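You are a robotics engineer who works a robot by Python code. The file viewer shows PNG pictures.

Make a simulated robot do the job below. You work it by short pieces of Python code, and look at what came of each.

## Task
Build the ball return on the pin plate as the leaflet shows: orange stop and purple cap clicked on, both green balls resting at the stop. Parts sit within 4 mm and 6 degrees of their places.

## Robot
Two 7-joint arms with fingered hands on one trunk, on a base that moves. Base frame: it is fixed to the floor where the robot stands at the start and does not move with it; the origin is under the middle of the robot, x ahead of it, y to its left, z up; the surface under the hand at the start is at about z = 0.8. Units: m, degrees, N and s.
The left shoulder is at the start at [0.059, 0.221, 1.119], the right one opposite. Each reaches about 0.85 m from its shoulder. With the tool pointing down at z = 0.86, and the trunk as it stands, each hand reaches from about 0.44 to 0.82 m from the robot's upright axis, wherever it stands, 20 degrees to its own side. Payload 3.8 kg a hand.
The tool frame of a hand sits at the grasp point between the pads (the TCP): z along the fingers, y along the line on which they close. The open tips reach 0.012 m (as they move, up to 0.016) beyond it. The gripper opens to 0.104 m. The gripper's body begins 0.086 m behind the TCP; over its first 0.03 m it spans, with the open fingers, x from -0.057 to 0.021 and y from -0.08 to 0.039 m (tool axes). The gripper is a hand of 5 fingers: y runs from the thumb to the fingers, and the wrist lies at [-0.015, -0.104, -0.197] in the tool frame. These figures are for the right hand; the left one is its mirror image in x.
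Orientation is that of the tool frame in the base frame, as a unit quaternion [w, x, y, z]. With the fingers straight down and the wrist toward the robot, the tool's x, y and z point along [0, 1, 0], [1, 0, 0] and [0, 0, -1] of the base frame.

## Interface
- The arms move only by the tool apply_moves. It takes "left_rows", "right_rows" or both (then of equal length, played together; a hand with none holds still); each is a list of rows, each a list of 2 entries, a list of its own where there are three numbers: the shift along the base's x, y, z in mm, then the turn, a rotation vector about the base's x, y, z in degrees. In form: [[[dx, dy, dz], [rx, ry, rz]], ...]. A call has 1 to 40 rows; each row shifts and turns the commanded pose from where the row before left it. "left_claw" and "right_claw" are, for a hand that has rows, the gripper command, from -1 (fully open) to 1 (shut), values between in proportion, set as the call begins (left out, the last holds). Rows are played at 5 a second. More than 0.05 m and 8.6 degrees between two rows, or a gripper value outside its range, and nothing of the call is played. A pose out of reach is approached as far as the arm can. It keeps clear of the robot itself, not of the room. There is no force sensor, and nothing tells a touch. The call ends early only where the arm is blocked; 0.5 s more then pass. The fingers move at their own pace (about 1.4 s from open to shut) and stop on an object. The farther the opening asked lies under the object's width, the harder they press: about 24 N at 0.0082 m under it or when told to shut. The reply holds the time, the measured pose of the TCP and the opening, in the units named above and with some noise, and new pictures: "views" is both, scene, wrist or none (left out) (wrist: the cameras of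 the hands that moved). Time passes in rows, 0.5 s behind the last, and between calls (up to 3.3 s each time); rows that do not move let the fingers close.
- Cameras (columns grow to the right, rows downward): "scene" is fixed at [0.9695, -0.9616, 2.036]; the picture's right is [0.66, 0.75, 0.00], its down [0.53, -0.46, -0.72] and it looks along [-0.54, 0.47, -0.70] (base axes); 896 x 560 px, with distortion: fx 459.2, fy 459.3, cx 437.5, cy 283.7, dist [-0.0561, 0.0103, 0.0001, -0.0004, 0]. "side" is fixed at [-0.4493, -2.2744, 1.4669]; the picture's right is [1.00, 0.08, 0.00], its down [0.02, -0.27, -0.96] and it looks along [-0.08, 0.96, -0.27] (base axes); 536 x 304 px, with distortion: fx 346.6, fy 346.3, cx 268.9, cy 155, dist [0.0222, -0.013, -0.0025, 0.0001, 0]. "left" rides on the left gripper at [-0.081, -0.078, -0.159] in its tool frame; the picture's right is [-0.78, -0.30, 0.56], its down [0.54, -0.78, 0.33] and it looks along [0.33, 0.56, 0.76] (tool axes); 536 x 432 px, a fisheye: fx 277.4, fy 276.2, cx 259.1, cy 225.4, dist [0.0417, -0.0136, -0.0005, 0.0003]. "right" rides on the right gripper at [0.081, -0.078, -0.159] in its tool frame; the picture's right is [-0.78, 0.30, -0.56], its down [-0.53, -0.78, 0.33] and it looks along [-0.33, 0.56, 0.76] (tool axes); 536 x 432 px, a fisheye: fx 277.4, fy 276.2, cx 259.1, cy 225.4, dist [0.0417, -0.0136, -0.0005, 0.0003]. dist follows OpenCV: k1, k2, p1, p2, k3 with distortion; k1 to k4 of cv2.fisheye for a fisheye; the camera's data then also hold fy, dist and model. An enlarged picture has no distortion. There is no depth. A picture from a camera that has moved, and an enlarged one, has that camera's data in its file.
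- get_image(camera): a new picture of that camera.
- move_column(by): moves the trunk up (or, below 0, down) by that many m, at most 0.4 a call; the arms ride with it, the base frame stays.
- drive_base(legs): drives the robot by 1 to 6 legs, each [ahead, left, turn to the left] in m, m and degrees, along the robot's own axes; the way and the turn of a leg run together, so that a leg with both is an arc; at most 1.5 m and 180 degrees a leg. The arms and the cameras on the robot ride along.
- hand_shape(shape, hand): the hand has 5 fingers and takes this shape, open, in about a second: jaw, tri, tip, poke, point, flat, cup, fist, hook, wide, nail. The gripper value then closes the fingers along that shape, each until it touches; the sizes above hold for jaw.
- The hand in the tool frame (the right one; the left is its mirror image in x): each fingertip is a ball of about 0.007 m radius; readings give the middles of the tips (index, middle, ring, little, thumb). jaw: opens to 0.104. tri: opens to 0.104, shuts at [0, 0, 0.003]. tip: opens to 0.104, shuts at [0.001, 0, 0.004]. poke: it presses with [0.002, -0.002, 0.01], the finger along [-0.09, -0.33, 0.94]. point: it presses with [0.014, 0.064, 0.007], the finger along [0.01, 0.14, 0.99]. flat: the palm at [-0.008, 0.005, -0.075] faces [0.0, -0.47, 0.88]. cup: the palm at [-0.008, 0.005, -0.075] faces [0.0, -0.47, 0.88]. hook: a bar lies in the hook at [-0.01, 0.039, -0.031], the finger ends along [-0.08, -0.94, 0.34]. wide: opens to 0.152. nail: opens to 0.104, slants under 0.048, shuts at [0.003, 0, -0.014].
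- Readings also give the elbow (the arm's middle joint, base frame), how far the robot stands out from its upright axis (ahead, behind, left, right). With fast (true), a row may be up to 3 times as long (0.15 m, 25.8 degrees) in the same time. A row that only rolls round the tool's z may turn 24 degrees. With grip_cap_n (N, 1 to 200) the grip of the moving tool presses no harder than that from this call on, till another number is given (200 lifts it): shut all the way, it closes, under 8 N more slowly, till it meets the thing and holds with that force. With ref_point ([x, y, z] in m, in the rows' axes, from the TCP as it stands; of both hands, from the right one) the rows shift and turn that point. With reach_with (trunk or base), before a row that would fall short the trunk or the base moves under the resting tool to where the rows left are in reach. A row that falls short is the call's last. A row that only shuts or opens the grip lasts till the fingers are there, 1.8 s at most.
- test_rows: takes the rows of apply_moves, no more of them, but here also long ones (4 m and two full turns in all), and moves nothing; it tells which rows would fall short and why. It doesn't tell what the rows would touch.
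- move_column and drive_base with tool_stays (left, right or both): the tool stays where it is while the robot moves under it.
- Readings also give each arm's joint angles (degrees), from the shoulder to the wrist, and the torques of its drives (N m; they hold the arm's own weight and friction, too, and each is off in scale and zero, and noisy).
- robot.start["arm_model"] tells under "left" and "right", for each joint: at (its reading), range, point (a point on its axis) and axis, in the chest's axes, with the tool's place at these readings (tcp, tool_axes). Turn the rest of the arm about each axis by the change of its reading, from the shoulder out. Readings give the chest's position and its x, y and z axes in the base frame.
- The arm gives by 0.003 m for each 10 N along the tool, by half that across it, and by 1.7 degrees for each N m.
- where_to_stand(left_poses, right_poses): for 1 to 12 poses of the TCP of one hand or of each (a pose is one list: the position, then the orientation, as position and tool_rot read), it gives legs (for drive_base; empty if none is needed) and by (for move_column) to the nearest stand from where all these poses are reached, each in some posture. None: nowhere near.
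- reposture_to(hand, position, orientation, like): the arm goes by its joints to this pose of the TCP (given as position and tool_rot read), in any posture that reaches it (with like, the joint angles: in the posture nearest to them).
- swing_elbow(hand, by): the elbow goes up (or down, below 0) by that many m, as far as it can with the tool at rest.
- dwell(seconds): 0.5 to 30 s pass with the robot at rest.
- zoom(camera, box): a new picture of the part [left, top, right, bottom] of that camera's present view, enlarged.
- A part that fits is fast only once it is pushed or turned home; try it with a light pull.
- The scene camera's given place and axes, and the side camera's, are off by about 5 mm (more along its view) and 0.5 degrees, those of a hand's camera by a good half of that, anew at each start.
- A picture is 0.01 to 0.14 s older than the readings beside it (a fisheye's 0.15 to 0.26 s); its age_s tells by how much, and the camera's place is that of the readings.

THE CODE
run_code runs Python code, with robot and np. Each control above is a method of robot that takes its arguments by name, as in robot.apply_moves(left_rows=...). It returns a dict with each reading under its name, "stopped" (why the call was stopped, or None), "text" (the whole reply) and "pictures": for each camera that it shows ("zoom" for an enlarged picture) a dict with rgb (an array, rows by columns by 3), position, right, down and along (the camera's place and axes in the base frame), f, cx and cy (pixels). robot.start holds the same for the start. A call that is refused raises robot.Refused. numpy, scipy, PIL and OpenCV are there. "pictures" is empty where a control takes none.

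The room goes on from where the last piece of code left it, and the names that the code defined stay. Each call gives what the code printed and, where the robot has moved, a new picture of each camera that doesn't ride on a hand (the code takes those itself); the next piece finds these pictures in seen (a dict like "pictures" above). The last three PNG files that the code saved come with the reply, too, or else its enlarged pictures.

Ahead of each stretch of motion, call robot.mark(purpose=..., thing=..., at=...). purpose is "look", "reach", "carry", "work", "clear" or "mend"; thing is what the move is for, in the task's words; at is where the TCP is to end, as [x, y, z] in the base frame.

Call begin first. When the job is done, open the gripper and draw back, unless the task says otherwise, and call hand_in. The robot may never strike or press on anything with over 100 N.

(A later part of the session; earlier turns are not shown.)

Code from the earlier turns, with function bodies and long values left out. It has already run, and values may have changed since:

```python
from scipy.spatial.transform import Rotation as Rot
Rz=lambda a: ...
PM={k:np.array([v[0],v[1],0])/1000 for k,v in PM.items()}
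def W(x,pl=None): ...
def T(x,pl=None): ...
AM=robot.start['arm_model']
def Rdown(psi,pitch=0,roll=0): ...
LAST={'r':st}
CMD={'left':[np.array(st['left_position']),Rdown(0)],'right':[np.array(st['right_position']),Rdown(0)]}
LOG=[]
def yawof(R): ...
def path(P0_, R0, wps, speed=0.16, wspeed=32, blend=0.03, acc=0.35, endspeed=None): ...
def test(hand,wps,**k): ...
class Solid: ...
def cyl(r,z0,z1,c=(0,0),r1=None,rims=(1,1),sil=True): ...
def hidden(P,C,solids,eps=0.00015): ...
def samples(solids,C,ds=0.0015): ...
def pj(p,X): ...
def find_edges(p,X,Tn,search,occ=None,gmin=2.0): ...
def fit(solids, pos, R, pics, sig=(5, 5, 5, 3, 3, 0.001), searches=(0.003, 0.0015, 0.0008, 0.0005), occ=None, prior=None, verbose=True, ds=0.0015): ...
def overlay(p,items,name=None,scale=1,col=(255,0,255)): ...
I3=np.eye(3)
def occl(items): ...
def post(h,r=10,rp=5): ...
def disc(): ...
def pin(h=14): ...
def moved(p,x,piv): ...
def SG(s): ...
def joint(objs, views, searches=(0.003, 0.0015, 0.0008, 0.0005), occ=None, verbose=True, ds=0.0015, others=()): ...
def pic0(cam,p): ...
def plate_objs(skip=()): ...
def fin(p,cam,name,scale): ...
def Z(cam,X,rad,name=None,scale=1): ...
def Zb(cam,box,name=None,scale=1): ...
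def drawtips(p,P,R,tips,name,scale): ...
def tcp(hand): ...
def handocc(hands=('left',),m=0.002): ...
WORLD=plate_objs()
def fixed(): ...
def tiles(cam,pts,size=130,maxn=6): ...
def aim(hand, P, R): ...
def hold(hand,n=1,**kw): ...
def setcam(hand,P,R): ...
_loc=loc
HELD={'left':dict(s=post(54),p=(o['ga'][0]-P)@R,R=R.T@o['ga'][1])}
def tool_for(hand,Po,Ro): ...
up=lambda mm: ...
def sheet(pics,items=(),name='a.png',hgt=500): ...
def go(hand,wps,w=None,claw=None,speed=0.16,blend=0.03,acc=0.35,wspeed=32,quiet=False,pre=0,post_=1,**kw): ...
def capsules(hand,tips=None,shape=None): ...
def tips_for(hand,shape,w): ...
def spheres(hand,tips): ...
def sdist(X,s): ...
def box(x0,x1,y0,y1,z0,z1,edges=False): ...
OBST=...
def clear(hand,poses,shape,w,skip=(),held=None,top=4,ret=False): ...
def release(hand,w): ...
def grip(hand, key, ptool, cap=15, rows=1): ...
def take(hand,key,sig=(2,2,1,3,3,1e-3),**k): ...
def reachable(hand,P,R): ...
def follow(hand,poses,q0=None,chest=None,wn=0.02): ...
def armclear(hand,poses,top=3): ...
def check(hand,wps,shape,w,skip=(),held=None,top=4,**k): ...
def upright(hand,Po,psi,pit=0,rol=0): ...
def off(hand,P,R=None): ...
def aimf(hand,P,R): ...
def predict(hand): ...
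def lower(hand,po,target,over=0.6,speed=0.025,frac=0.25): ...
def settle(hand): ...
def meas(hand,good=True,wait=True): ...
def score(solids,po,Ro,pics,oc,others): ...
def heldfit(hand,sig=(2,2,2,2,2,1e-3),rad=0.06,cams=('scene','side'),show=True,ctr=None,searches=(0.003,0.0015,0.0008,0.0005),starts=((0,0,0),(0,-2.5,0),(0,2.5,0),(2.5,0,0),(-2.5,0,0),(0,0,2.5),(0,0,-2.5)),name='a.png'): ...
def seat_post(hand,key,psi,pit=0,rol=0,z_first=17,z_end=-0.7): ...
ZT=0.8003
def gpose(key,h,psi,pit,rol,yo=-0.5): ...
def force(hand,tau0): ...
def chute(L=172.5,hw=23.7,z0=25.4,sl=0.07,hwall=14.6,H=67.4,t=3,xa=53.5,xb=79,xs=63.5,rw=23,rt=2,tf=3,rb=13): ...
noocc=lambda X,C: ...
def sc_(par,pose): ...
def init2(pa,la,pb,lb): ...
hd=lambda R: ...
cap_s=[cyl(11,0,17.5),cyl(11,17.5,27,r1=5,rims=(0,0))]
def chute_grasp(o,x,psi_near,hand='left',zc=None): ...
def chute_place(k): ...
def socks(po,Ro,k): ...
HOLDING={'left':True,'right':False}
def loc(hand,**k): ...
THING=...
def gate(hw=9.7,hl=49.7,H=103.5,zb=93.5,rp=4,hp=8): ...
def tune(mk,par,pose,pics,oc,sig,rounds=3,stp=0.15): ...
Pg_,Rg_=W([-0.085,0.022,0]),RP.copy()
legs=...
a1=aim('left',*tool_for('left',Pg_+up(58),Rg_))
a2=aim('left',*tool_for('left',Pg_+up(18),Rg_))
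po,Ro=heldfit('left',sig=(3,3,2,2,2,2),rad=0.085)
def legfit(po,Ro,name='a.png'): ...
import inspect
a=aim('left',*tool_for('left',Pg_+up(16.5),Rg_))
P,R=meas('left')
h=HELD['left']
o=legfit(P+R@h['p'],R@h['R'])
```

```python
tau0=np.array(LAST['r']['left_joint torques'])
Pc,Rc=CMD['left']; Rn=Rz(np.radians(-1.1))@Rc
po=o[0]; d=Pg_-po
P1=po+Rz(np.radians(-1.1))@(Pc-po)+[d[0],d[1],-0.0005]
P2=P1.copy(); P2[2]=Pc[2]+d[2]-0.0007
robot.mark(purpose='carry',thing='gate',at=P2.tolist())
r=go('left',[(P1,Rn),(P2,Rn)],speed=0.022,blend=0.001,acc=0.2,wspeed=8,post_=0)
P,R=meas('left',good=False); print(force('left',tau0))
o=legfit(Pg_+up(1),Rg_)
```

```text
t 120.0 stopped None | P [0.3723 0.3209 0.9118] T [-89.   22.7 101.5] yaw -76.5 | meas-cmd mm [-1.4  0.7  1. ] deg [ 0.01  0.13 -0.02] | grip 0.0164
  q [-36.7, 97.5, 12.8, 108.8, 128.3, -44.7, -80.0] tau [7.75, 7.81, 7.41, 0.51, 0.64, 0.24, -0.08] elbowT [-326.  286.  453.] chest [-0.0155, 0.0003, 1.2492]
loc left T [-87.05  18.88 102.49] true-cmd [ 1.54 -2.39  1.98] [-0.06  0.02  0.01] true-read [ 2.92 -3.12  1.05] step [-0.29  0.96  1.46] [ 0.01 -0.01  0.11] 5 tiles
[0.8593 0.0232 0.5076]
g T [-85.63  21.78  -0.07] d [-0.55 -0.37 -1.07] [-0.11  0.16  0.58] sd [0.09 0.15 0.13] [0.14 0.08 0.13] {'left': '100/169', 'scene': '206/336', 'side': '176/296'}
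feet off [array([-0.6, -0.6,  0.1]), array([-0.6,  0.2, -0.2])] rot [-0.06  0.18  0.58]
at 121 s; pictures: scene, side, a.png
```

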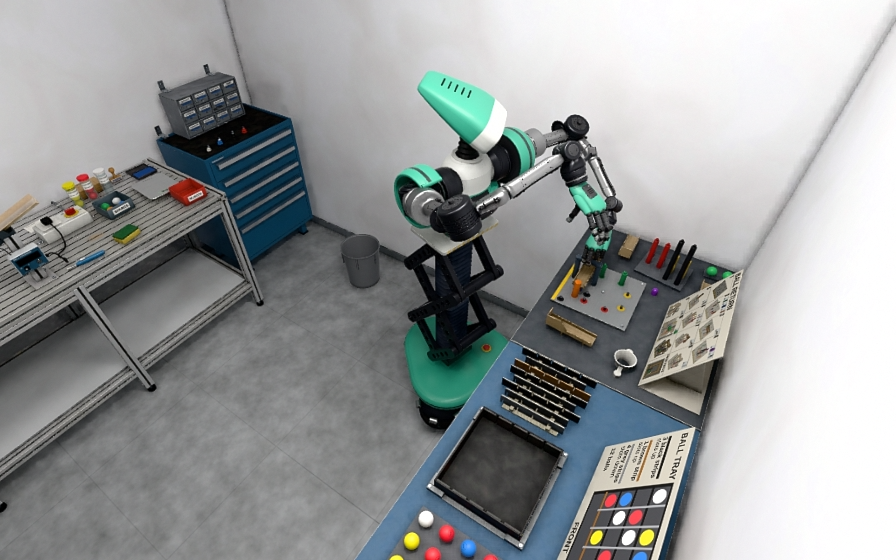

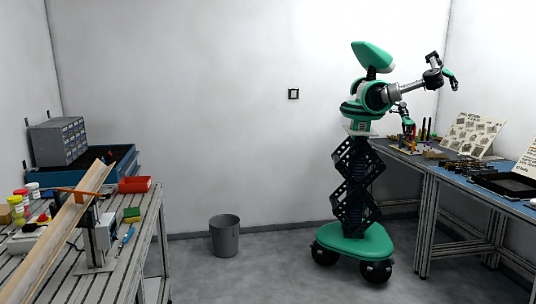

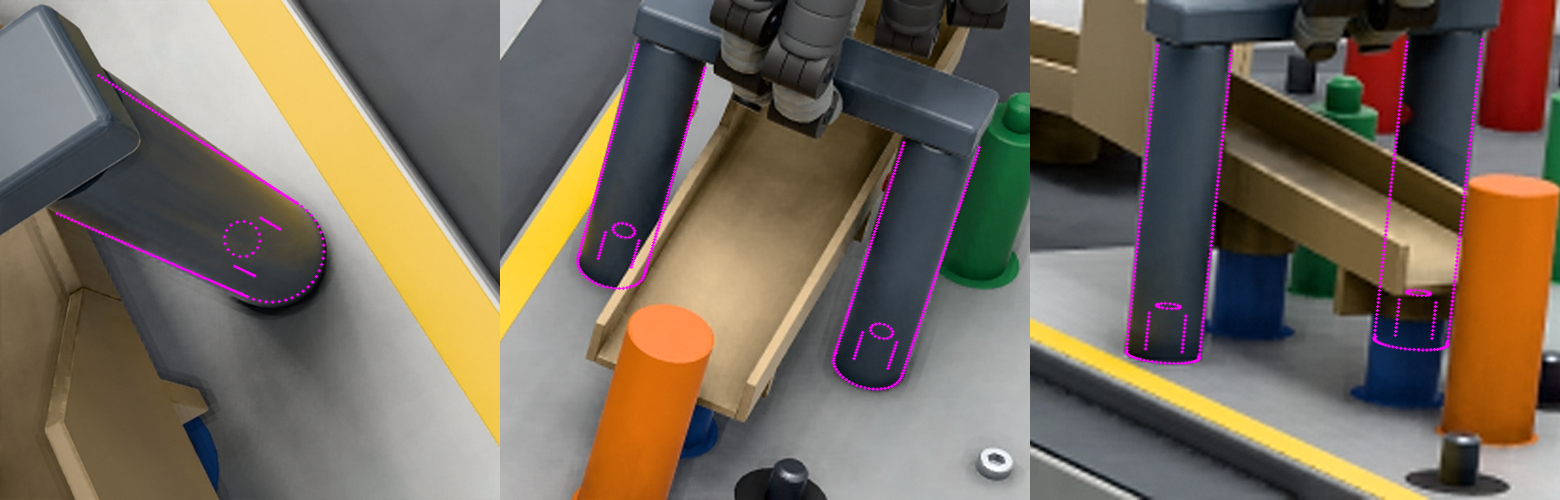

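```python
print([k for k in WORLD]); print([k for k in OBST])
print(OBST['cap'])
c=W([0.170,0.112,0.004])
pics=[Z('scene',c,0.03),Z('side',c,0.03),Z('right',c,0.03)]
sheet(pics,[],'a.png')
```

```text
['d_y1', 'pin_y1', 'd_y2', 'pin_y2', 'd_r1', 'pin_r1', 'd_r2', 'pin_r2', 'd_k1', 'pin_k1', 'd_o', 'd_b1', 'd_b2', 'd_g1', 'd_g2', 'd_k2', 'pin_k2', 'pin_p1', 'pin_p2', 'ra', 'rb', 'ya', 'yb', 'ka', 'kb', 'G1', 'G2', 'B1', 'B2', 'STOP', 'cA', 'cC', 'cD', 'CB']
['wall', 'table', 'plate', 'rack', 'leaflet', 'rpin_a', 'rpin_b', 'rpin_c', 'rpin_d', 'cap']
{'s': [<Solid object at 0x7feeaa7a1e50>, <Solid object at 0x7feeaa7a1db0>], 'p': array([0.5987, 0.4753, 0.8003]), 'R': array([[1., 0., 0.],
       [0., 1., 0.],
       [0., 0., 1.]])}
at 121 s; pictures: a.png
```

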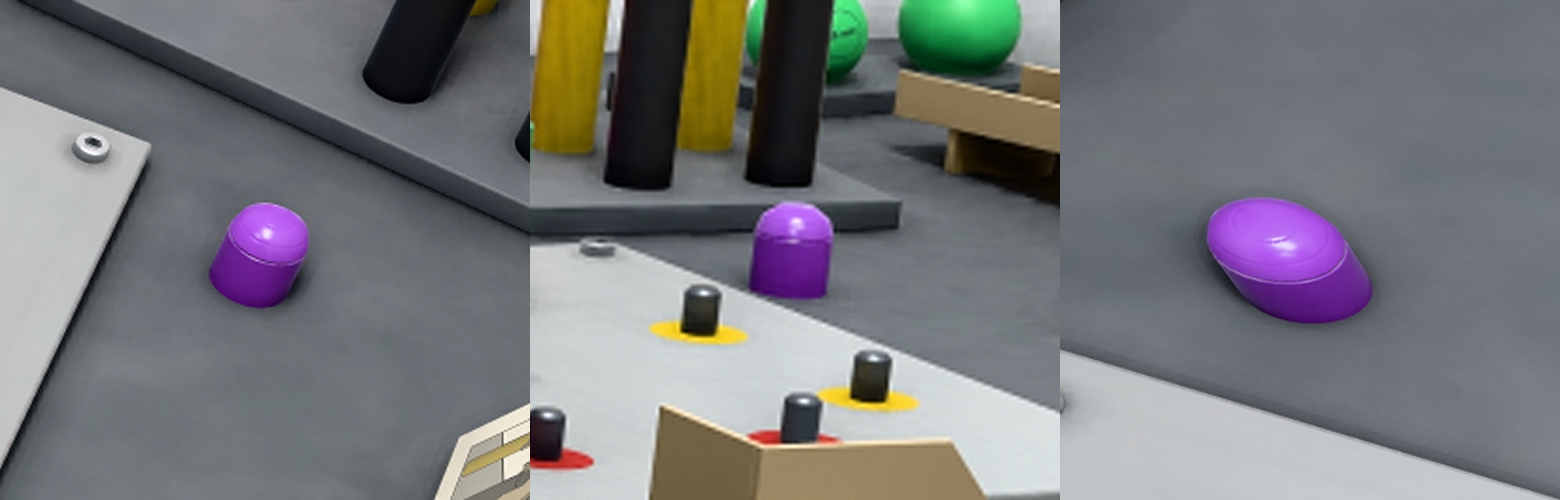

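```python
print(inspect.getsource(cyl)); 
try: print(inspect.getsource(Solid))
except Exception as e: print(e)
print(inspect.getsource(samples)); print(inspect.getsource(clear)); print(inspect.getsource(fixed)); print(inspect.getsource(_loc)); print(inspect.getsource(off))
print([ (s.V.min(0)*1000,s.V.max(0)*1000) for s in cap_s] if isinstance(cap_s,list) else cap_s)
```

```text
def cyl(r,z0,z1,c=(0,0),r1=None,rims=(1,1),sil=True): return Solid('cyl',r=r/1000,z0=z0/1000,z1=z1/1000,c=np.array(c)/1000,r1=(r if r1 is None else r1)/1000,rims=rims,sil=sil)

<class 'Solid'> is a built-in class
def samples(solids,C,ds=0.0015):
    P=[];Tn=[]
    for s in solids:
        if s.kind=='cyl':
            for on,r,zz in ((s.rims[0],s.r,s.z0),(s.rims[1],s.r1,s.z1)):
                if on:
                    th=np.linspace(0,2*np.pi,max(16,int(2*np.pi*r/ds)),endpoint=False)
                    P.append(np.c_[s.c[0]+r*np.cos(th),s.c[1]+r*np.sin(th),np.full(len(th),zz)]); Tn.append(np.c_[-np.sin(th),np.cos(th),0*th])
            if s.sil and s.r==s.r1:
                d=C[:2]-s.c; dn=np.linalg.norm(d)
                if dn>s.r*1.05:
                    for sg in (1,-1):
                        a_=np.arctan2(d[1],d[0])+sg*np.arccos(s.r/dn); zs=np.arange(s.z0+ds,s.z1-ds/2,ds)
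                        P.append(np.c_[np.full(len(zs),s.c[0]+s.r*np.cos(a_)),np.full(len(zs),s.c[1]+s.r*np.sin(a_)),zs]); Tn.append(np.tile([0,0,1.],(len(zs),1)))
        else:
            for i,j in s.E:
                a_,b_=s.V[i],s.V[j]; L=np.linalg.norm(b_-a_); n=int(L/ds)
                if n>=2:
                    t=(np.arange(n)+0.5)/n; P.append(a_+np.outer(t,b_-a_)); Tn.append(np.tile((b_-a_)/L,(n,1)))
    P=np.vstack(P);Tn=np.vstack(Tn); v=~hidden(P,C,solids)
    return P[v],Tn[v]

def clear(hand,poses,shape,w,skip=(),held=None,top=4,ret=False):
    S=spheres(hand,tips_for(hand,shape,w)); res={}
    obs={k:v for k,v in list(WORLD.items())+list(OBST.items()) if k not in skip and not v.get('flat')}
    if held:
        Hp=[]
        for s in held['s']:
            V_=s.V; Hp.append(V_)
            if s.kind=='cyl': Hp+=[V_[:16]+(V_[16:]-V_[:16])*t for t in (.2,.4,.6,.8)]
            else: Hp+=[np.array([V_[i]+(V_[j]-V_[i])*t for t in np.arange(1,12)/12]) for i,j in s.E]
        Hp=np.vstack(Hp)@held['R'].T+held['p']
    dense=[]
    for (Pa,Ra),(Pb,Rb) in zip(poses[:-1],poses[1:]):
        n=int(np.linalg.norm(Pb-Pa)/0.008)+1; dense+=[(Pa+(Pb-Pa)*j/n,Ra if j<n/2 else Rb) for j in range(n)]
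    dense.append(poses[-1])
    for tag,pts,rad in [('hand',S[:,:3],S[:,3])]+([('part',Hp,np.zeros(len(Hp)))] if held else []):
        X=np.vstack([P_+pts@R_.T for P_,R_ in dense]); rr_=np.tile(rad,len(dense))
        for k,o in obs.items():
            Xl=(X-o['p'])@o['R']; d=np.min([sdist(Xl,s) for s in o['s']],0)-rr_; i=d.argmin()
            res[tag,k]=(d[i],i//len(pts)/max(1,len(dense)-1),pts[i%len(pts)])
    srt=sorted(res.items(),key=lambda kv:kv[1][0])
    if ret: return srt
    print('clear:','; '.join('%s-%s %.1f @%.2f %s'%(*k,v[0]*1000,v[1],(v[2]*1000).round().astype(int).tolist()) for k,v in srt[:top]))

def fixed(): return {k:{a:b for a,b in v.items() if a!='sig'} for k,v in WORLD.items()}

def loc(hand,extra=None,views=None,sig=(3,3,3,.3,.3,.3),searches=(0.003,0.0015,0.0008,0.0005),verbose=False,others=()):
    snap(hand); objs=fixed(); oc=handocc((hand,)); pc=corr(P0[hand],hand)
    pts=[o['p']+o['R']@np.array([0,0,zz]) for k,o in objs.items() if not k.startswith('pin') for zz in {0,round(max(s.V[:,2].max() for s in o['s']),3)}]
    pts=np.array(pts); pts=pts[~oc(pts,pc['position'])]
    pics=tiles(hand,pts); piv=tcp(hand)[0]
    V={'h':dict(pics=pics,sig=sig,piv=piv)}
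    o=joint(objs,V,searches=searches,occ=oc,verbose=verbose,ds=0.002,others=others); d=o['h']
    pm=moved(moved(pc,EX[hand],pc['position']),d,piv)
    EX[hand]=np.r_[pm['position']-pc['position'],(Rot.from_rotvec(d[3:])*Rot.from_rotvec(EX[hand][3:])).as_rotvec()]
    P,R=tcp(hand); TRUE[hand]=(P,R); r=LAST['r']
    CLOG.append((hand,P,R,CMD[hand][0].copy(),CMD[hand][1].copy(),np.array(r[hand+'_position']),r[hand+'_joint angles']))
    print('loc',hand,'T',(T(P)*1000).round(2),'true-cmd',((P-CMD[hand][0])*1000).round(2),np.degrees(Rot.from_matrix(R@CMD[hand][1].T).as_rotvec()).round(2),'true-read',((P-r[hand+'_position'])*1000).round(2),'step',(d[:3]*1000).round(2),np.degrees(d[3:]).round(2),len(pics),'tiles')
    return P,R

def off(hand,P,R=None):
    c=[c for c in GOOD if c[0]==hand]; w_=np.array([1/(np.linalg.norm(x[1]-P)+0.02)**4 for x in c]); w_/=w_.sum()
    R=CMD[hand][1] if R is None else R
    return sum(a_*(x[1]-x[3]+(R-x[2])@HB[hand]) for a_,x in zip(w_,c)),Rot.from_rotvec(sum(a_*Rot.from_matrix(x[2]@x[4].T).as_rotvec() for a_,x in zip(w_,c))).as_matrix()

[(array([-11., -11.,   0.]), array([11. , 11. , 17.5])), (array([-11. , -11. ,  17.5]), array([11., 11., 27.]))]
at 121 s; pictures: none, as the robot has not moved
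```

```python
c=OBST['cap']['p']+up(12)
pics=[Z('scene',c,0.02),Z('side',c,0.02),Z('right',c,0.02)]
for r_ in (10.5,11,11.5,12):
  for h_ in (16,17,18,19):
    S=[cyl(r_,0,h_,rims=(1,1))]
    oo=joint({'c':dict(s=S,p=OBST['cap']['p'],R=I3,sig=(3,3,0.3,1e-3,1e-3,1e-3),ds=0.001)},{p['cam']:dict(pics=[p]) for p in pics[:2]},searches=(0.002,0.001,0.0005),verbose=False)['c']
    print(r_,h_,(T(oo[0])*1000).round(1),score(S,*oo,pics[:2],lambda X,C:np.zeros(len(X),bool),[]))
```

```text
10.5 16 [169.4 111.9 -10. ] (np.float64(68.63684431824134), np.int64(175))
10.5 17 [169.4 112.2 -10.2] (np.float64(85.2796941929771), np.int64(175))
10.5 18 [169.4 111.9 -10. ] (np.float64(79.17282664031615), np.int64(179))
10.5 19 [168.7 111.7 -10. ] (np.float64(95.04696967594481), np.int64(183))
11 16 [169.  112.2  -9.9] (np.float64(92.27803137324777), np.int64(183))
11 17 [169.  112.3 -10. ] (np.float64(114.49319644992411), np.int64(183))
11 18 [169.  112.2  -9.9] (np.float64(105.16586299336228), np.int64(187))
11 19 [169.  112.2  -9.9] (np.float64(125.68177670723026), np.int64(191))
11.5 16 [169.5 113.8  -9.9] (np.float64(69.61946725328733), np.int64(190))
11.5 17 [169.4 113.2 -10.2] (np.float64(90.15528368753453), np.int64(190))
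11.5 18 [169.5 113.2 -10.2] (np.float64(78.11092930477223), np.int64(194))
11.5 19 [169.5 112.8 -10.1] (np.float64(83.49699093943556), np.int64(198))
12 16 [170.  114.9 -10.2] (np.float64(72.11763257859637), np.int64(196))
12 17 [170.  113.2 -10.1] (np.float64(75.7073675758735), np.int64(196))
12 18 [170.  113.1 -10. ] (np.float64(67.3261186699045), np.int64(200))
12 19 [170.  112.7  -9.9] (np.float64(81.00790402486084), np.int64(204))
at 121 s; pictures: 844_zoom.png, 845_zoom.png, 846_zoom.png
```

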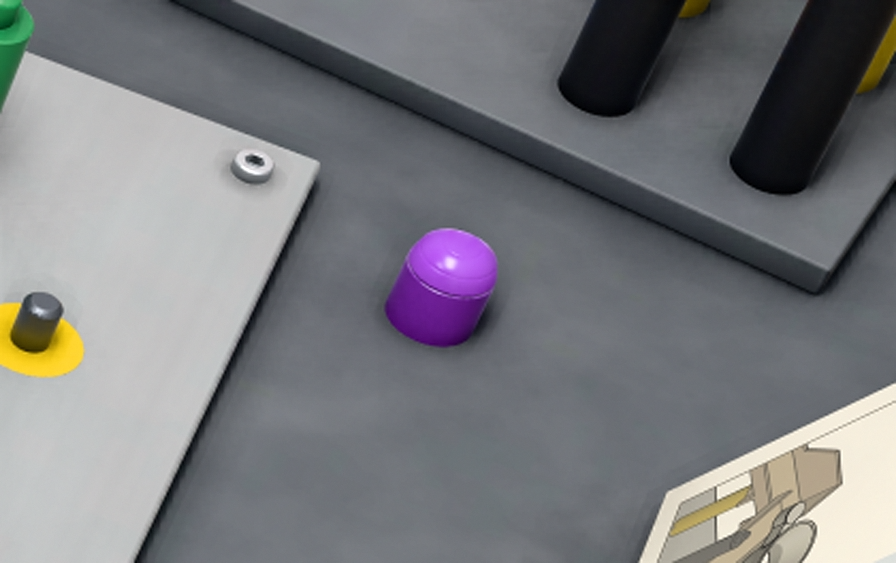

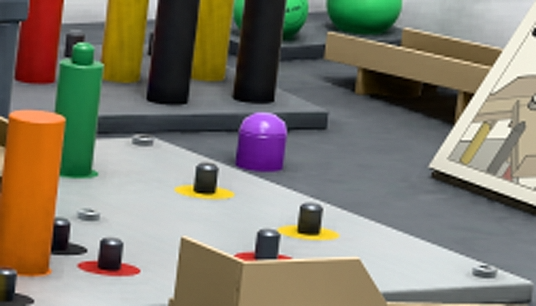

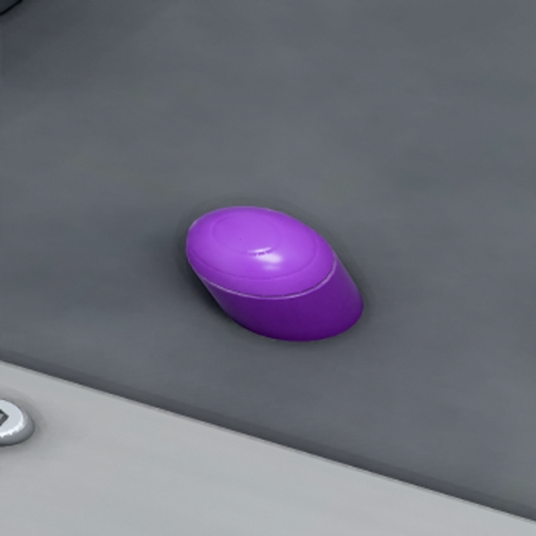

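```python
cap_m=[cyl(11,0,18.7,rims=(1,1)),cyl(10.5,18.7,26.5,r1=5,rims=(0,0),sil=False)]
OBST.pop('cap'); WORLD['cap']=dict(s=cap_m,p=W([0.169,0.1122,-0.010]),R=I3)
GATE=dict(s=HELD['left']['s'],p=o[0].copy(),R=o[1].copy())
print([(s.kind,(s.V.min(0)*1000).round(1),(s.V.max(0)*1000).round(1)) for s in GATE['s']])
WORLD['GATE']=GATE; WORLD.pop('pin_p1'); WORLD.pop('pin_p2')
for psi in (15,0,-15,-30):
    Pg,Rg=gpose('cap',12,psi,0,0)
    Pc,Rc=CMD['left']
    wps=[(Pc+up(35),Rc),(W([0.06,0.08,0.135]),Rdown((psi-76)/2+15)),(Pg+up(55),Rg),(Pg,Rg)]
    print(psi); check('left',wps,'tri',0.036,blend=0.03,top=6)
    print(reachable('left',Pg_+up(118),Rg) if 'reachable' in globals() else '')
```

```text
[('cyl', array([ 30., -10.,   0.]), array([50. , 10. , 93.8])), ('cyl', array([-50., -10.,   0.]), array([-30. ,  10. ,  93.8])), ('poly', array([-49.7, -10.5,  93.8]), array([ 49.7,  10.5, 103.9])), ('cyl', array([ -3.9,  -3.9, 103.9]), array([  3.9,   3.9, 111.7]))]
15
clear: hand-plate -3.4 @1.00 [0, -25, 2]; hand-table 3.7 @1.00 [9, 25, 4]; hand-cap 5.5 @1.00 [0, -25, 2]; hand-GATE 6.2 @0.02 [0, -25, 2]; hand-CB 11.4 @0.00 [0, -25, 2]; hand-leaflet 31.3 @1.00 [-11, 33, -10]
arm: [(68, 'wall'), (116, 'ka'), (122, 'GATE')] end q [-65. 141.  14.  62. 113.  -4.  38.] elbowT [-188.  133.  497.] max err 0.2017 min margin 1
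20 rows: left hand would fall short: row 17, 18, 19, 20 (row 17: joint 1, 5 at its end (1 is at the shoulder); short by 0.009 m and 1.0 degrees; another posture of the arm reaches the last pose; with reach_with the robot looks for a place from which the rows are in reach)
every row is in reach
0
clear: hand-plate -2.6 @1.00 [0, -25, 2]; hand-table 3.7 @1.00 [9, 25, 4]; hand-cap 5.5 @1.00 [0, -25, 2]; hand-GATE 6.2 @0.02 [0, -25, 2]; hand-CB 11.4 @0.00 [0, -25, 2]; hand-leaflet 30.1 @1.00 [4, 37, -9]
arm: [(69, 'wall'), (119, 'ka'), (139, 'GATE')] end q [-65. 128.  33.  62. 143. -10. -22.] elbowT [-213.  182.  486.] max err 0.2693 min margin 1
18 rows: left hand would fall short: row 15, 16, 17, 18 (row 15: joint 1, 5 at its end (1 is at the shoulder); short by 0.025 m and 4.0 degrees; another posture of the arm reaches the last pose; with reach_with the robot looks for a place from which the rows are in reach)
every row is in reach
-15
clear: hand-plate -0.2 @1.00 [0, -27, -1]; hand-table 3.7 @1.00 [9, 25, 4]; hand-cap 5.5 @1.00 [0, -25, 2]; hand-GATE 6.2 @0.02 [0, -25, 2]; hand-CB 11.4 @0.00 [0, -25, 2]; hand-leaflet 28.0 @1.00 [11, 37, -9]
arm: [(70, 'wall'), (122, 'ka'), (139, 'GATE')] end q [-65. 123.  42.  60. 160. -21. -58.] elbowT [-225.  199.  483.] max err 0.3227 min margin 1
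17 rows: left hand would fall short: row 13, 14, 15, 16, 17 (row 13: joint 1, 5 at its end (1 is at the shoulder); short by 0.022 m and 2.0 degrees; another posture of the arm reaches the last pose; with reach_with the robot looks for a place from which the rows are in reach)
every row is in reach
-30
clear: hand-plate 2.9 @1.00 [0, -27, -1]; hand-table 3.7 @1.00 [9, 25, 4]; hand-cap 5.5 @1.00 [0, -25, 2]; hand-GATE 6.2 @0.02 [0, -25, 2]; hand-CB 11.4 @0.00 [0, -25, 2]; hand-ka 12.9 @0.93 [15, -66, -146]
arm: [(70, 'wall'), (127, 'ka'), (139, 'GATE')] end q [-65. 123.  46.  55. 163. -33. -78.] elbowT [-225.  199.  484.] max err 0.3568 min margin 1
16 rows: left hand would fall short: row 11, 12, 13, 14, 15, 16 (row 11: joint 1, 5 at its end (1 is at the shoulder); short by 0.012 m and 1.0 degrees; the last pose is in reach with the trunk moved by -0.1 m; with reach_with the robot looks for a place from which the rows are in reach)
every row is in reach
at 121 s; pictures: scene, side
```

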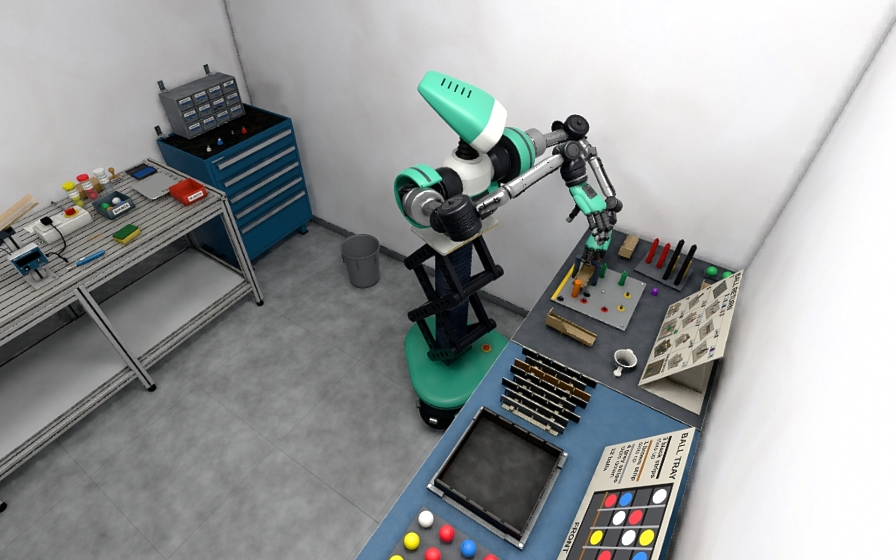

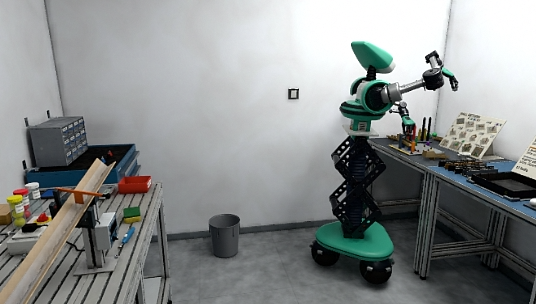

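```python
print(AM['left']['range']); print(AM['right']['range'])
print(len(LOG)); 
for l in LOG[::4]:
    print(l[0],(T(l[1])*1000).round(),round(yawof(l[2])),np.round(l[3][l[0]+'_joint angles']),np.round(l[3]['chest position'],3))
```

```text
[[-66.0, 170.0], [-23.0, 147.0], [-147.0, 147.0], [2.0, 144.0], [-164.0, 164.0], [-115.0, 115.0], [-172.0, 172.0]]
[[-66.0, 170.0], [-23.0, 147.0], [-147.0, 147.0], [2.0, 144.0], [-164.0, 164.0], [-115.0, 115.0], [-172.0, 172.0]]
47
left [106. 328. 150.] 8 [ 23.  77.  12.  68.  79. -72. -17.] [0.02  0.001 1.128]
left [43. 85. 44.] 12 [  3.  65.  10. 116.  48. -73.  32.] [ 0.02  -0.     1.126]
left [149. 323.  46.] 8 [ 41.  66.  -7.  54.  72. -64. -24.] [0.021 0.    1.126]
left [238. 326.  50.] 20 [ 68.  52. -14.  29.  56. -50. -24.] [ 0.021 -0.     1.126]
left [-87. -34.  31.] -45 [-14.  43.  23. 135.  68. -72. -28.] [ 0.021 -0.     1.126]
left [131. 233.  17.] -33 [ 14.  49.  -1.  64.  68. -38. -72.] [-0.015 -0.     1.25 ]
left [-85.  46.  15.] -33 [-32.  36.   9. 125.  24. -45. -24.] [-0.016  0.     1.248]
left [-84. -73.  77.] -25 [ -6.  55. -12. 128.  36. -59.  14.] [-0.015  0.001  1.249]
left [-85. -75.  64.] -25 [ -3.  54. -15. 124.  41. -60.  12.] [-0.013  0.001  1.249]
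left [-84.  26.  80.] 15 [-23.  48.   7. 132.  21. -71.  44.] [-0.015  0.     1.249]
left [-123.  305.  118.] 47 [-40.  34.  53. 121.  36. -72.  31.] [-0.015  0.     1.25 ]
left [-87.  24. 117.] -74 [-30.  92.  12. 110. 121. -50. -73.] [-0.014  0.     1.25 ]
at 121 s; pictures: none, as the robot has not moved
```

```python
Pc,Rc=CMD['left']
for psi in (70,85,-35):
    Pg,Rg=gpose('cap',12,psi,0,0)
    wps=[(Pc+up(35),Rc),(W([-0.045,0.035,0.145]),Rdown(-20 if psi>0 else -35)),(W([0.08,0.09,0.12]),Rdown(psi-25 if psi>0 else psi)),(Pg+up(50),Rg),(Pg,Rg)]
    print(psi); check('left',wps,'tri',0.036,blend=0.03,top=6,wspeed=40)
    poses=path(*CMD['left'],wps+[(Pg+up(60),Rg),(W([0.05,0.07,0.15]),Rdown(40)),(Pg_+up(135),Rdown(15))],blend=0.03)
    F=follow('left',poses); print([f[0].round().astype(int).tolist() for f in F[::6]],F[-1][0].round(),max(f[1] for f in F))
```

```text
70
clear: hand-table 3.7 @1.00 [9, 25, 4]; hand-cap 5.5 @1.00 [0, -25, 2]; hand-plate 6.0 @1.00 [0, -27, -1]; hand-GATE 6.2 @0.02 [0, -25, 2]; hand-CB 11.4 @0.00 [0, -25, 2]; hand-rack 28.4 @1.00 [14, 37, -9]
arm: [(65, 'wall'), (72, 'GATE'), (90, 'CB')] end q [ 48.  30. -32.  44.   7. -70.  77.] elbowT [-220.   92.  271.] max err 0.0000 min margin 23
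24 rows: left hand would fall short: row 21, 22, 23, 24 (row 21: joint 1, 2 at its end (1 is at the shoulder); short by 0.027 m and 5.0 degrees; another posture of the arm reaches the last pose; with reach_with the robot looks for a place from which the rows are in reach)
[[-36, 97, 13, 109, 128, -45, -79], [-26, 73, 20, 117, 90, -55, -32], [-17, 71, 12, 120, 58, -56, 20], [15, 60, -15, 107, 32, -75, 55], [46, 35, -30, 58, 9, -79, 74], [33, 48, -26, 88, 19, -86, 69], [-9, 93, -10, 133, 39, -61, 81]] [ -7. 104. -17. 137.  36. -53.  88.] 5.972564538642199e-16
85
clear: hand-table 3.7 @1.00 [9, 25, 4]; hand-cap 5.5 @1.00 [0, -25, 2]; hand-GATE 6.2 @0.02 [0, -25, 2]; hand-CB 11.4 @0.00 [0, -25, 2]; hand-plate 11.5 @1.00 [0, -28, -4]; hand-rack 28.5 @1.00 [14, 37, -9]
arm: [(65, 'wall'), (84, 'GATE'), (101, 'CB')] end q [ 58.  23. -35.  27.   4. -73.  89.] elbowT [-195.   50.  298.] max err 0.0000 min margin 22
26 rows: left hand would fall short: row 22, 23, 24, 25, 26 (row 22: joint 1, 2 at its end (1 is at the shoulder); short by 0.012 m and 2.0 degrees; another posture of the arm reaches the last pose; with reach_with the robot looks for a place from which the rows are in reach)
[[-36, 97, 13, 109, 128, -45, -79], [-26, 73, 20, 117, 90, -55, -33], [-19, 70, 14, 121, 58, -56, 19], [11, 62, -13, 112, 32, -76, 57], [36, 44, -28, 83, 15, -92, 79], [54, 29, -33, 45, 6, -84, 87], [30, 57, -28, 101, 27, -86, 71], [3, 97, -24, 136, 37, -57, 83]] [  3.  99. -25. 137.  36. -56.  84.] 6.815454275062082e-16
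-35
clear: hand-table 3.7 @1.00 [9, 25, 4]; hand-plate 4.3 @1.00 [0, -27, -1]; hand-cap 5.5 @1.00 [0, -25, 2]; hand-GATE 6.2 @0.02 [0, -25, 2]; hand-ka 7.1 @0.98 [15, -66, -146]; hand-CB 11.4 @0.00 [0, -25, 2]
arm: [(31, 'ka'), (65, 'wall'), (67, 'kb')] end q [ 57.  33. -27.  21.  79. -61. -75.] elbowT [-200.  103.  310.] max err 0.1029 min margin 4
18 rows: left hand would fall short: row 13, 14, 15, 16, 17, 18 (row 13: joint 1, 5 at its end (1 is at the shoulder); short by 0.006 m and 0.0 degrees; the last pose is in reach with the trunk moved by -0.15 m; with reach_with the robot looks for a place from which the rows are in reach)
[[-36, 97, 13, 109, 128, -45, -79], [-24, 76, 18, 115, 94, -54, -34], [25, 62, -18, 82, 86, -63, -39], [59, 35, -26, 22, 78, -62, -75], [31, 57, -24, 78, 63, -54, -4], [23, 63, -22, 106, 35, -76, 58], [-4, 100, -18, 136, 37, -55, 85]] [ -3. 101. -20. 137.  36. -54.  86.] 0.07933728620361453
at 121 s; pictures: scene, side
```

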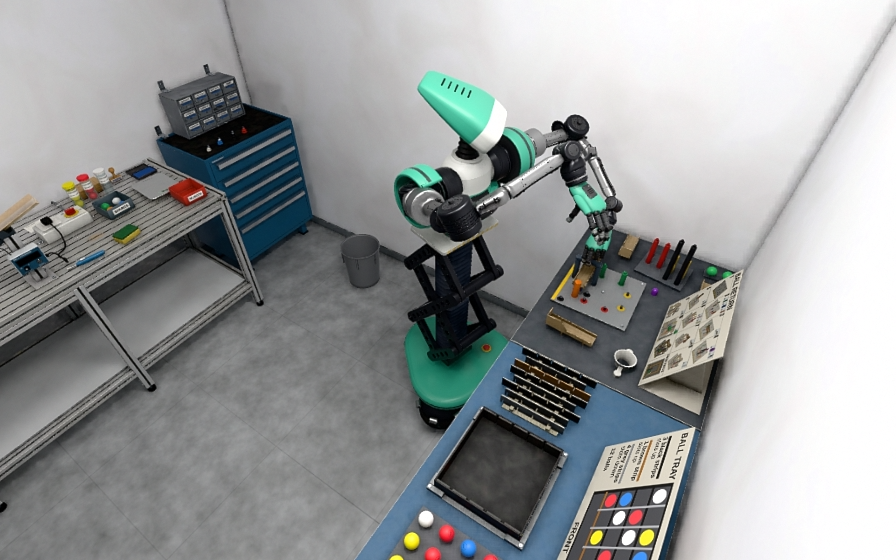

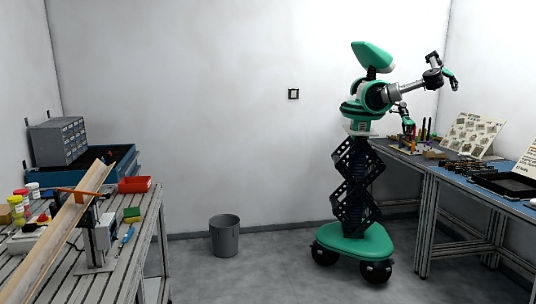

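```python
Pc,Rc=CMD['left']
Pg,Rg=gpose('cap',12,70,0,0)
for nm,mid in {
 'a':[(W([-0.085,0.07,0.135]),Rdown(-10)),(W([0.06,0.13,0.11]),Rdown(35))],
 'b':[(W([-0.02,0.03,0.135]),Rdown(-45)),(W([0.09,0.07,0.10]),Rdown(10))],
 'c':[(W([-0.07,0.03,0.135]),Rdown(0)),(W([0.03,0.04,0.10]),Rdown(20)),(W([0.13,0.09,0.07]),Rdown(45))],
 'd':[(W([-0.03,0.0,0.135]),Rdown(-45)),(W([0.05,0.0,0.06]),Rdown(-10)),(W([0.13,0.07,0.05]),Rdown(40))],
 'e':[(W([-0.06,0.10,0.135]),Rdown(-30)),(W([0.0,0.17,0.10]),Rdown(20)),(W([0.10,0.13,0.08]),Rdown(50))],
 }.items():
    wps=[(Pc+up(33),Rc)]+mid+[(Pg+up(45),Rg),(Pg,Rg)]
    print(nm,end=' '); test('left',wps,blend=0.03,wspeed=40)
```

```text
a 24 rows: every row is in reach
b 24 rows: left hand would fall short: row 20, 21, 22, 23, 24 (row 20: joint 1, 2 at its end (1 is at the shoulder); short by 0.014 m and 8.0 degrees; another posture of the arm reaches the last pose; with reach_with the robot looks for a place from which the rows are in reach)
c 25 rows: every row is in reach
d 24 rows: left hand would fall short: row 19, 20, 21, 22, 23, 24 (row 19: joint 1, 2 at its end (1 is at the shoulder); short by 0.013 m and 7.0 degrees; another posture of the arm reaches the last pose; with reach_with the robot looks for a place from which the rows are in reach)
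e 24 rows: every row is in reach
at 121 s; pictures: scene, side
```

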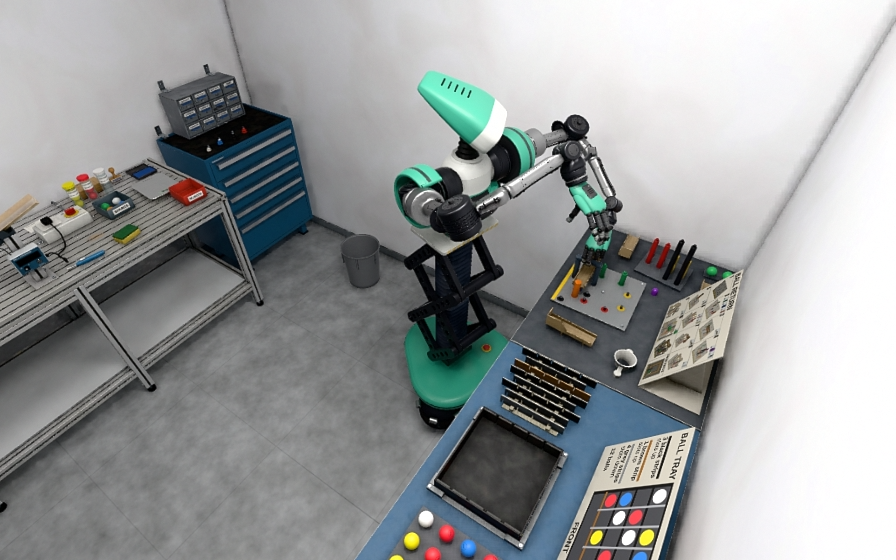

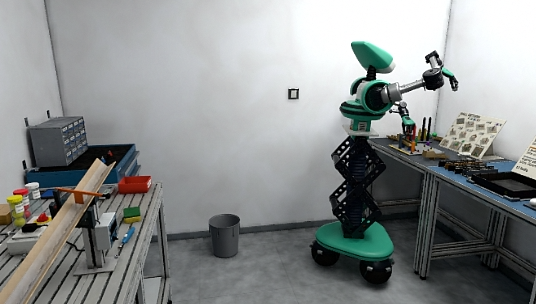

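```python
Pc,Rc=CMD['left']
Pg,Rg=gpose('cap',12,72,0,0); ag=aimf('left',Pg,Rg)
wps=[(Pc+up(33),Rc),(W([-0.085,0.07,0.135]),Rdown(-10)),(W([0.06,0.13,0.11]),Rdown(35)),(ag[0]+up(50),ag[1]),(ag[0]+up(20),ag[1])]
ok=check('left',wps,'tri',0.038,blend=0.03,wspeed=40,top=6)
if ok:
    release('left',0.038); HOLDING['left']=False; HELD.pop('left'); THING='purple cap'
    robot.mark(purpose='reach',thing=THING,at=ag[0].tolist())
    r=go('left',wps,blend=0.03,wspeed=40,post_=0)
    P,R=meas('left')
    c=WORLD['cap']['p']+up(10)
    pics=[Z('left',c,0.03),Z('scene',c,0.03),Z('side',c,0.03)]
    oo=joint({'c':dict(s=cap_m,p=WORLD['cap']['p'],R=I3,sig=(2,2,0.3,1e-3,1e-3,1e-3),ds=0.001)},{p['cam']:dict(pics=[p]) for p in pics},occ=handocc(('left',)),searches=(0.002,0.001,0.0005))['c']
    sheet(pics,[(cap_m,*oo)],'a.png')
```

```text
clear: hand-GATE 7.2 @0.02 [0, -26, 2]; hand-cap 8.8 @1.00 [9, 26, 4]; hand-CB 11.1 @0.00 [0, -26, 2]; hand-plate 16.3 @1.00 [0, -26, 2]; hand-table 22.8 @1.00 [9, 26, 4]; hand-G1 32.7 @0.69 [0, -26, 2]
arm: [(66, 'wall'), (79, 'GATE'), (97, 'CB')] end q [ 47.  26. -21.  47.  -2. -75.  74.] elbowT [-222.   80.  265.] max err 0.0000 min margin 15
23 rows: every row is in reach
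t 127.4 stopped None | P [0.6001 0.4734 0.8366] T [170.8 110.   26.3] yaw 71.8 | meas-cmd mm [ 0.4 -0.2  2.3] deg [-0.19 -0.13 -0.16] | grip 0.037
  q [48.1, 29.8, -29.0, 47.9, 4.8, -75.0, 76.9] tau [15.92, 4.18, 3.64, 5.22, -0.75, 0.29, -0.07] elbowT [-220.   92.  269.] chest [-0.0156, 0.0002, 1.2497]
loc left T [170.75 110.4   26.63] true-cmd [0.26 0.12 2.55] [-0.63 -0.27 -0.11] true-read [-0.03  0.24  0.2 ] step [-1.09 -2.52  0.45] [-0.56 -0.13 -0.15] 6 tiles
c T [169.08 112.36 -10.07] d [ 0.03  0.18 -0.07] [-0. -0.  0.] sd [0.06 0.11 0.14] [0. 0. 0.] {'left': '111/123', 'scene': '67/84', 'side': '50/110'}
at 128 s; pictures: scene, side, a.png
```

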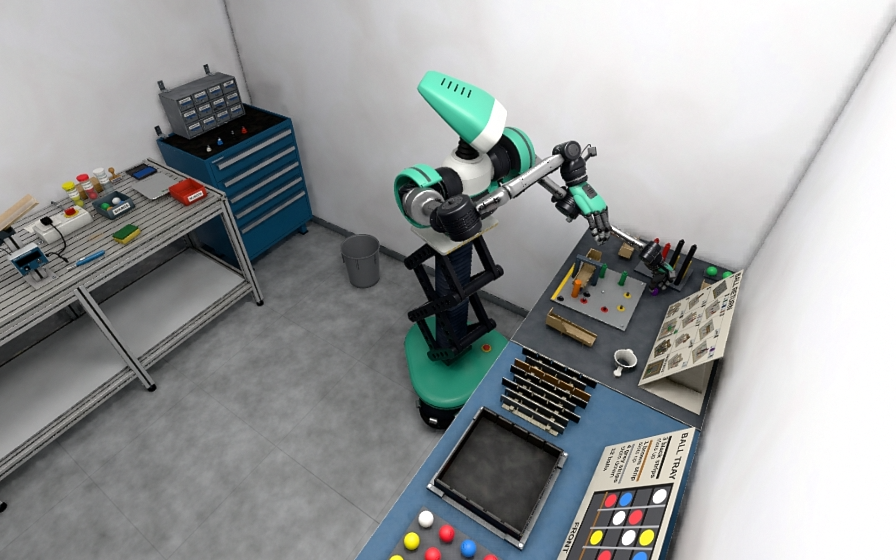

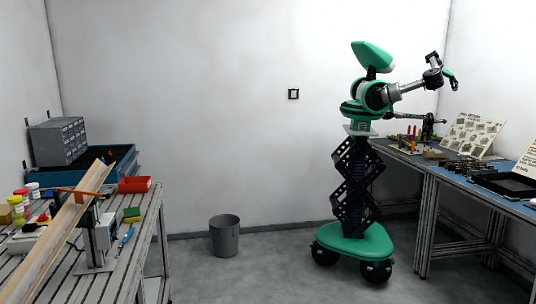

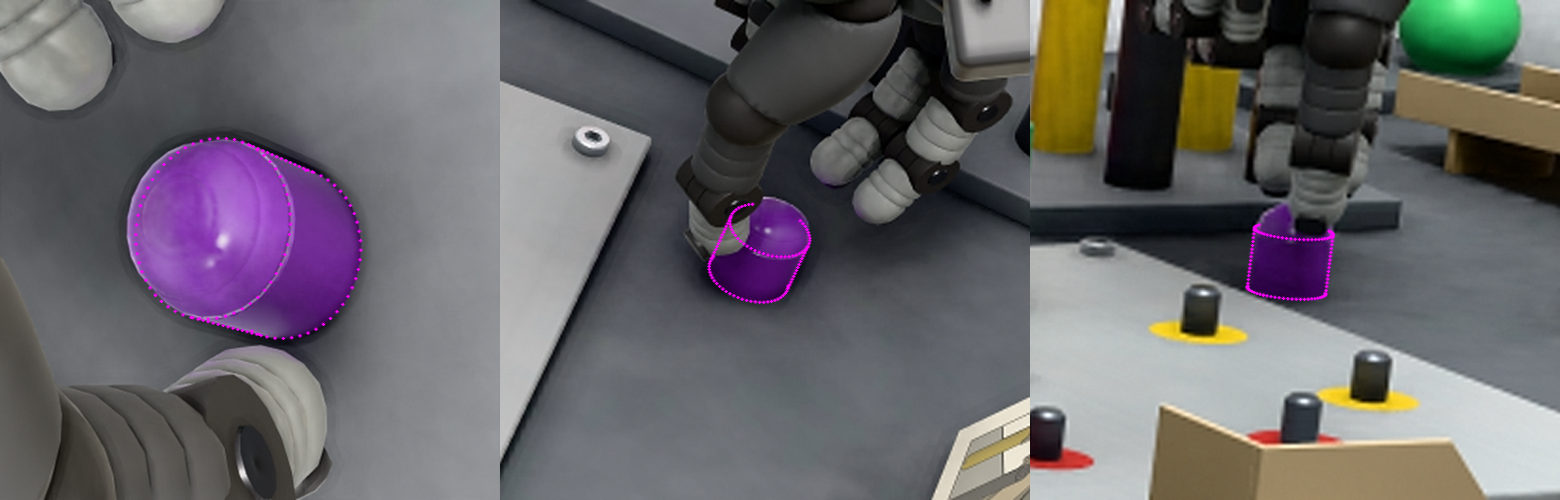

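```python
WORLD['cap']['p']=oo[0].copy(); WORLD['cap']['p'][2]=ZT
Pg,Rg=gpose('cap',11.5,72,0,0); ag=aim('left',Pg,Rg)
robot.mark(purpose='reach',thing=THING,at=ag[0].tolist())
r=go('left',[ag],speed=0.05,post_=0)
r=hold('left',1,claw=1,grip_cap_n=15); HOLDING['left']=True
P,R=meas('left',good=False)
po,Ro=take('left','cap',rad=0.03)
print(LAST['r']['left_fingertips'])
```

```text
t 128.8 stopped None | P [0.5972 0.4753 0.8145] T [168.5 112.6   4.2] yaw 71.9 | meas-cmd mm [-0.5 -0.3  2.2] deg [-0.03 -0.13 -0.17] | grip 0.037
  q [48.1, 28.1, -29.8, 43.4, 3.3, -71.4, 78.3] tau [15.71, 4.13, 3.5, 5.34, -0.75, 0.24, 0.03] elbowT [-219.   86.  267.] chest [-0.0156, 0.0003, 1.2497]
t 130.1 stopped None | P [0.5971 0.4755 0.815 ] T [168.4 112.8   4.7] yaw 71.8 | meas-cmd mm [-0.6 -0.1  2.7] deg [ 0.08 -0.15 -0.3 ] | grip 0.0149
  q [48.1, 28.2, -29.7, 43.5, 3.2, -71.4, 78.3] tau [15.23, 4.05, 3.23, 5.22, -0.68, 0.28, -0.02] elbowT [-219.   86.  267.] chest [-0.0157, 0.0003, 1.2497]
Traceback (most recent call last):
  File "code100", line 6, in <module>
    P,R=meas('left',good=False)
        ~~~~^^^^^^^^^^^^^^^^^^^
  File "code56", line 6, in meas
    P,R=loc(hand)
        ~~~^^^^^^
  File "code79", line 5, in loc
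    if HOLDING[hand]: h=HELD[hand]; k['others']=[(h['s'],P+R@h['p'],R@h['R'])]
                        ~~~~^^^^^^
KeyError: 'left'
at 131 s; pictures: scene, side
```

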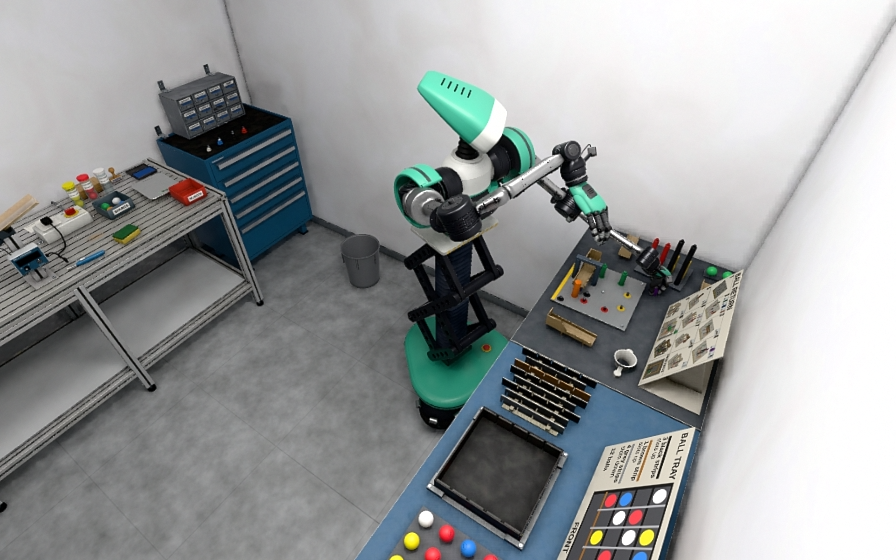

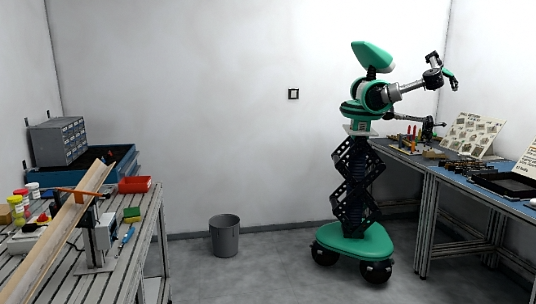

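```python
HOLDING['left']=False
po,Ro=take('left','cap',rad=0.03); HOLDING['left']=True
print(LAST['r']['left_fingertips'], LAST['r'].get('left_opening'))
c=WORLD['GATE']['p']+up(105)
pics=[Z('scene',c,0.06),Z('side',c,0.06)]
sheet(pics,[(GATE['s'],GATE['p'],GATE['R'])],'b.png',hgt=700)
```

```text
loc left T [169.28 112.22   3.7 ] true-cmd [ 0.34 -0.43  1.71] [-0.49 -0.35 -0.08] true-read [ 0.97 -0.28 -1.04] step [ 0.31 -1.66 -0.89] [ 0.13 -0.09  0.03] 5 tiles
held T [168.57 110.36  -9.36] d [-0.   -0.08  0.12] [-0.07  0.15  0.  ] sd [0.15 0.35 0.28] [0.94 0.61 0.  ] {'left': '26/39', 'scene': '23/30', 'side': '20/32'}
held in tool [-0.42 -1.98 13.06] tilt(T) [0.66 0.08] yawT -15.22 score 78/122
[[-0.0084, 0.0124, 0.0042], [0.0104, 0.012, 0.0036], [0.0249, -0.0068, -0.0609], [0.0355, -0.0069, -0.0658], [-0.0004, -0.0167, 0.0022]] None
at 131 s; pictures: a.png, b.png
```

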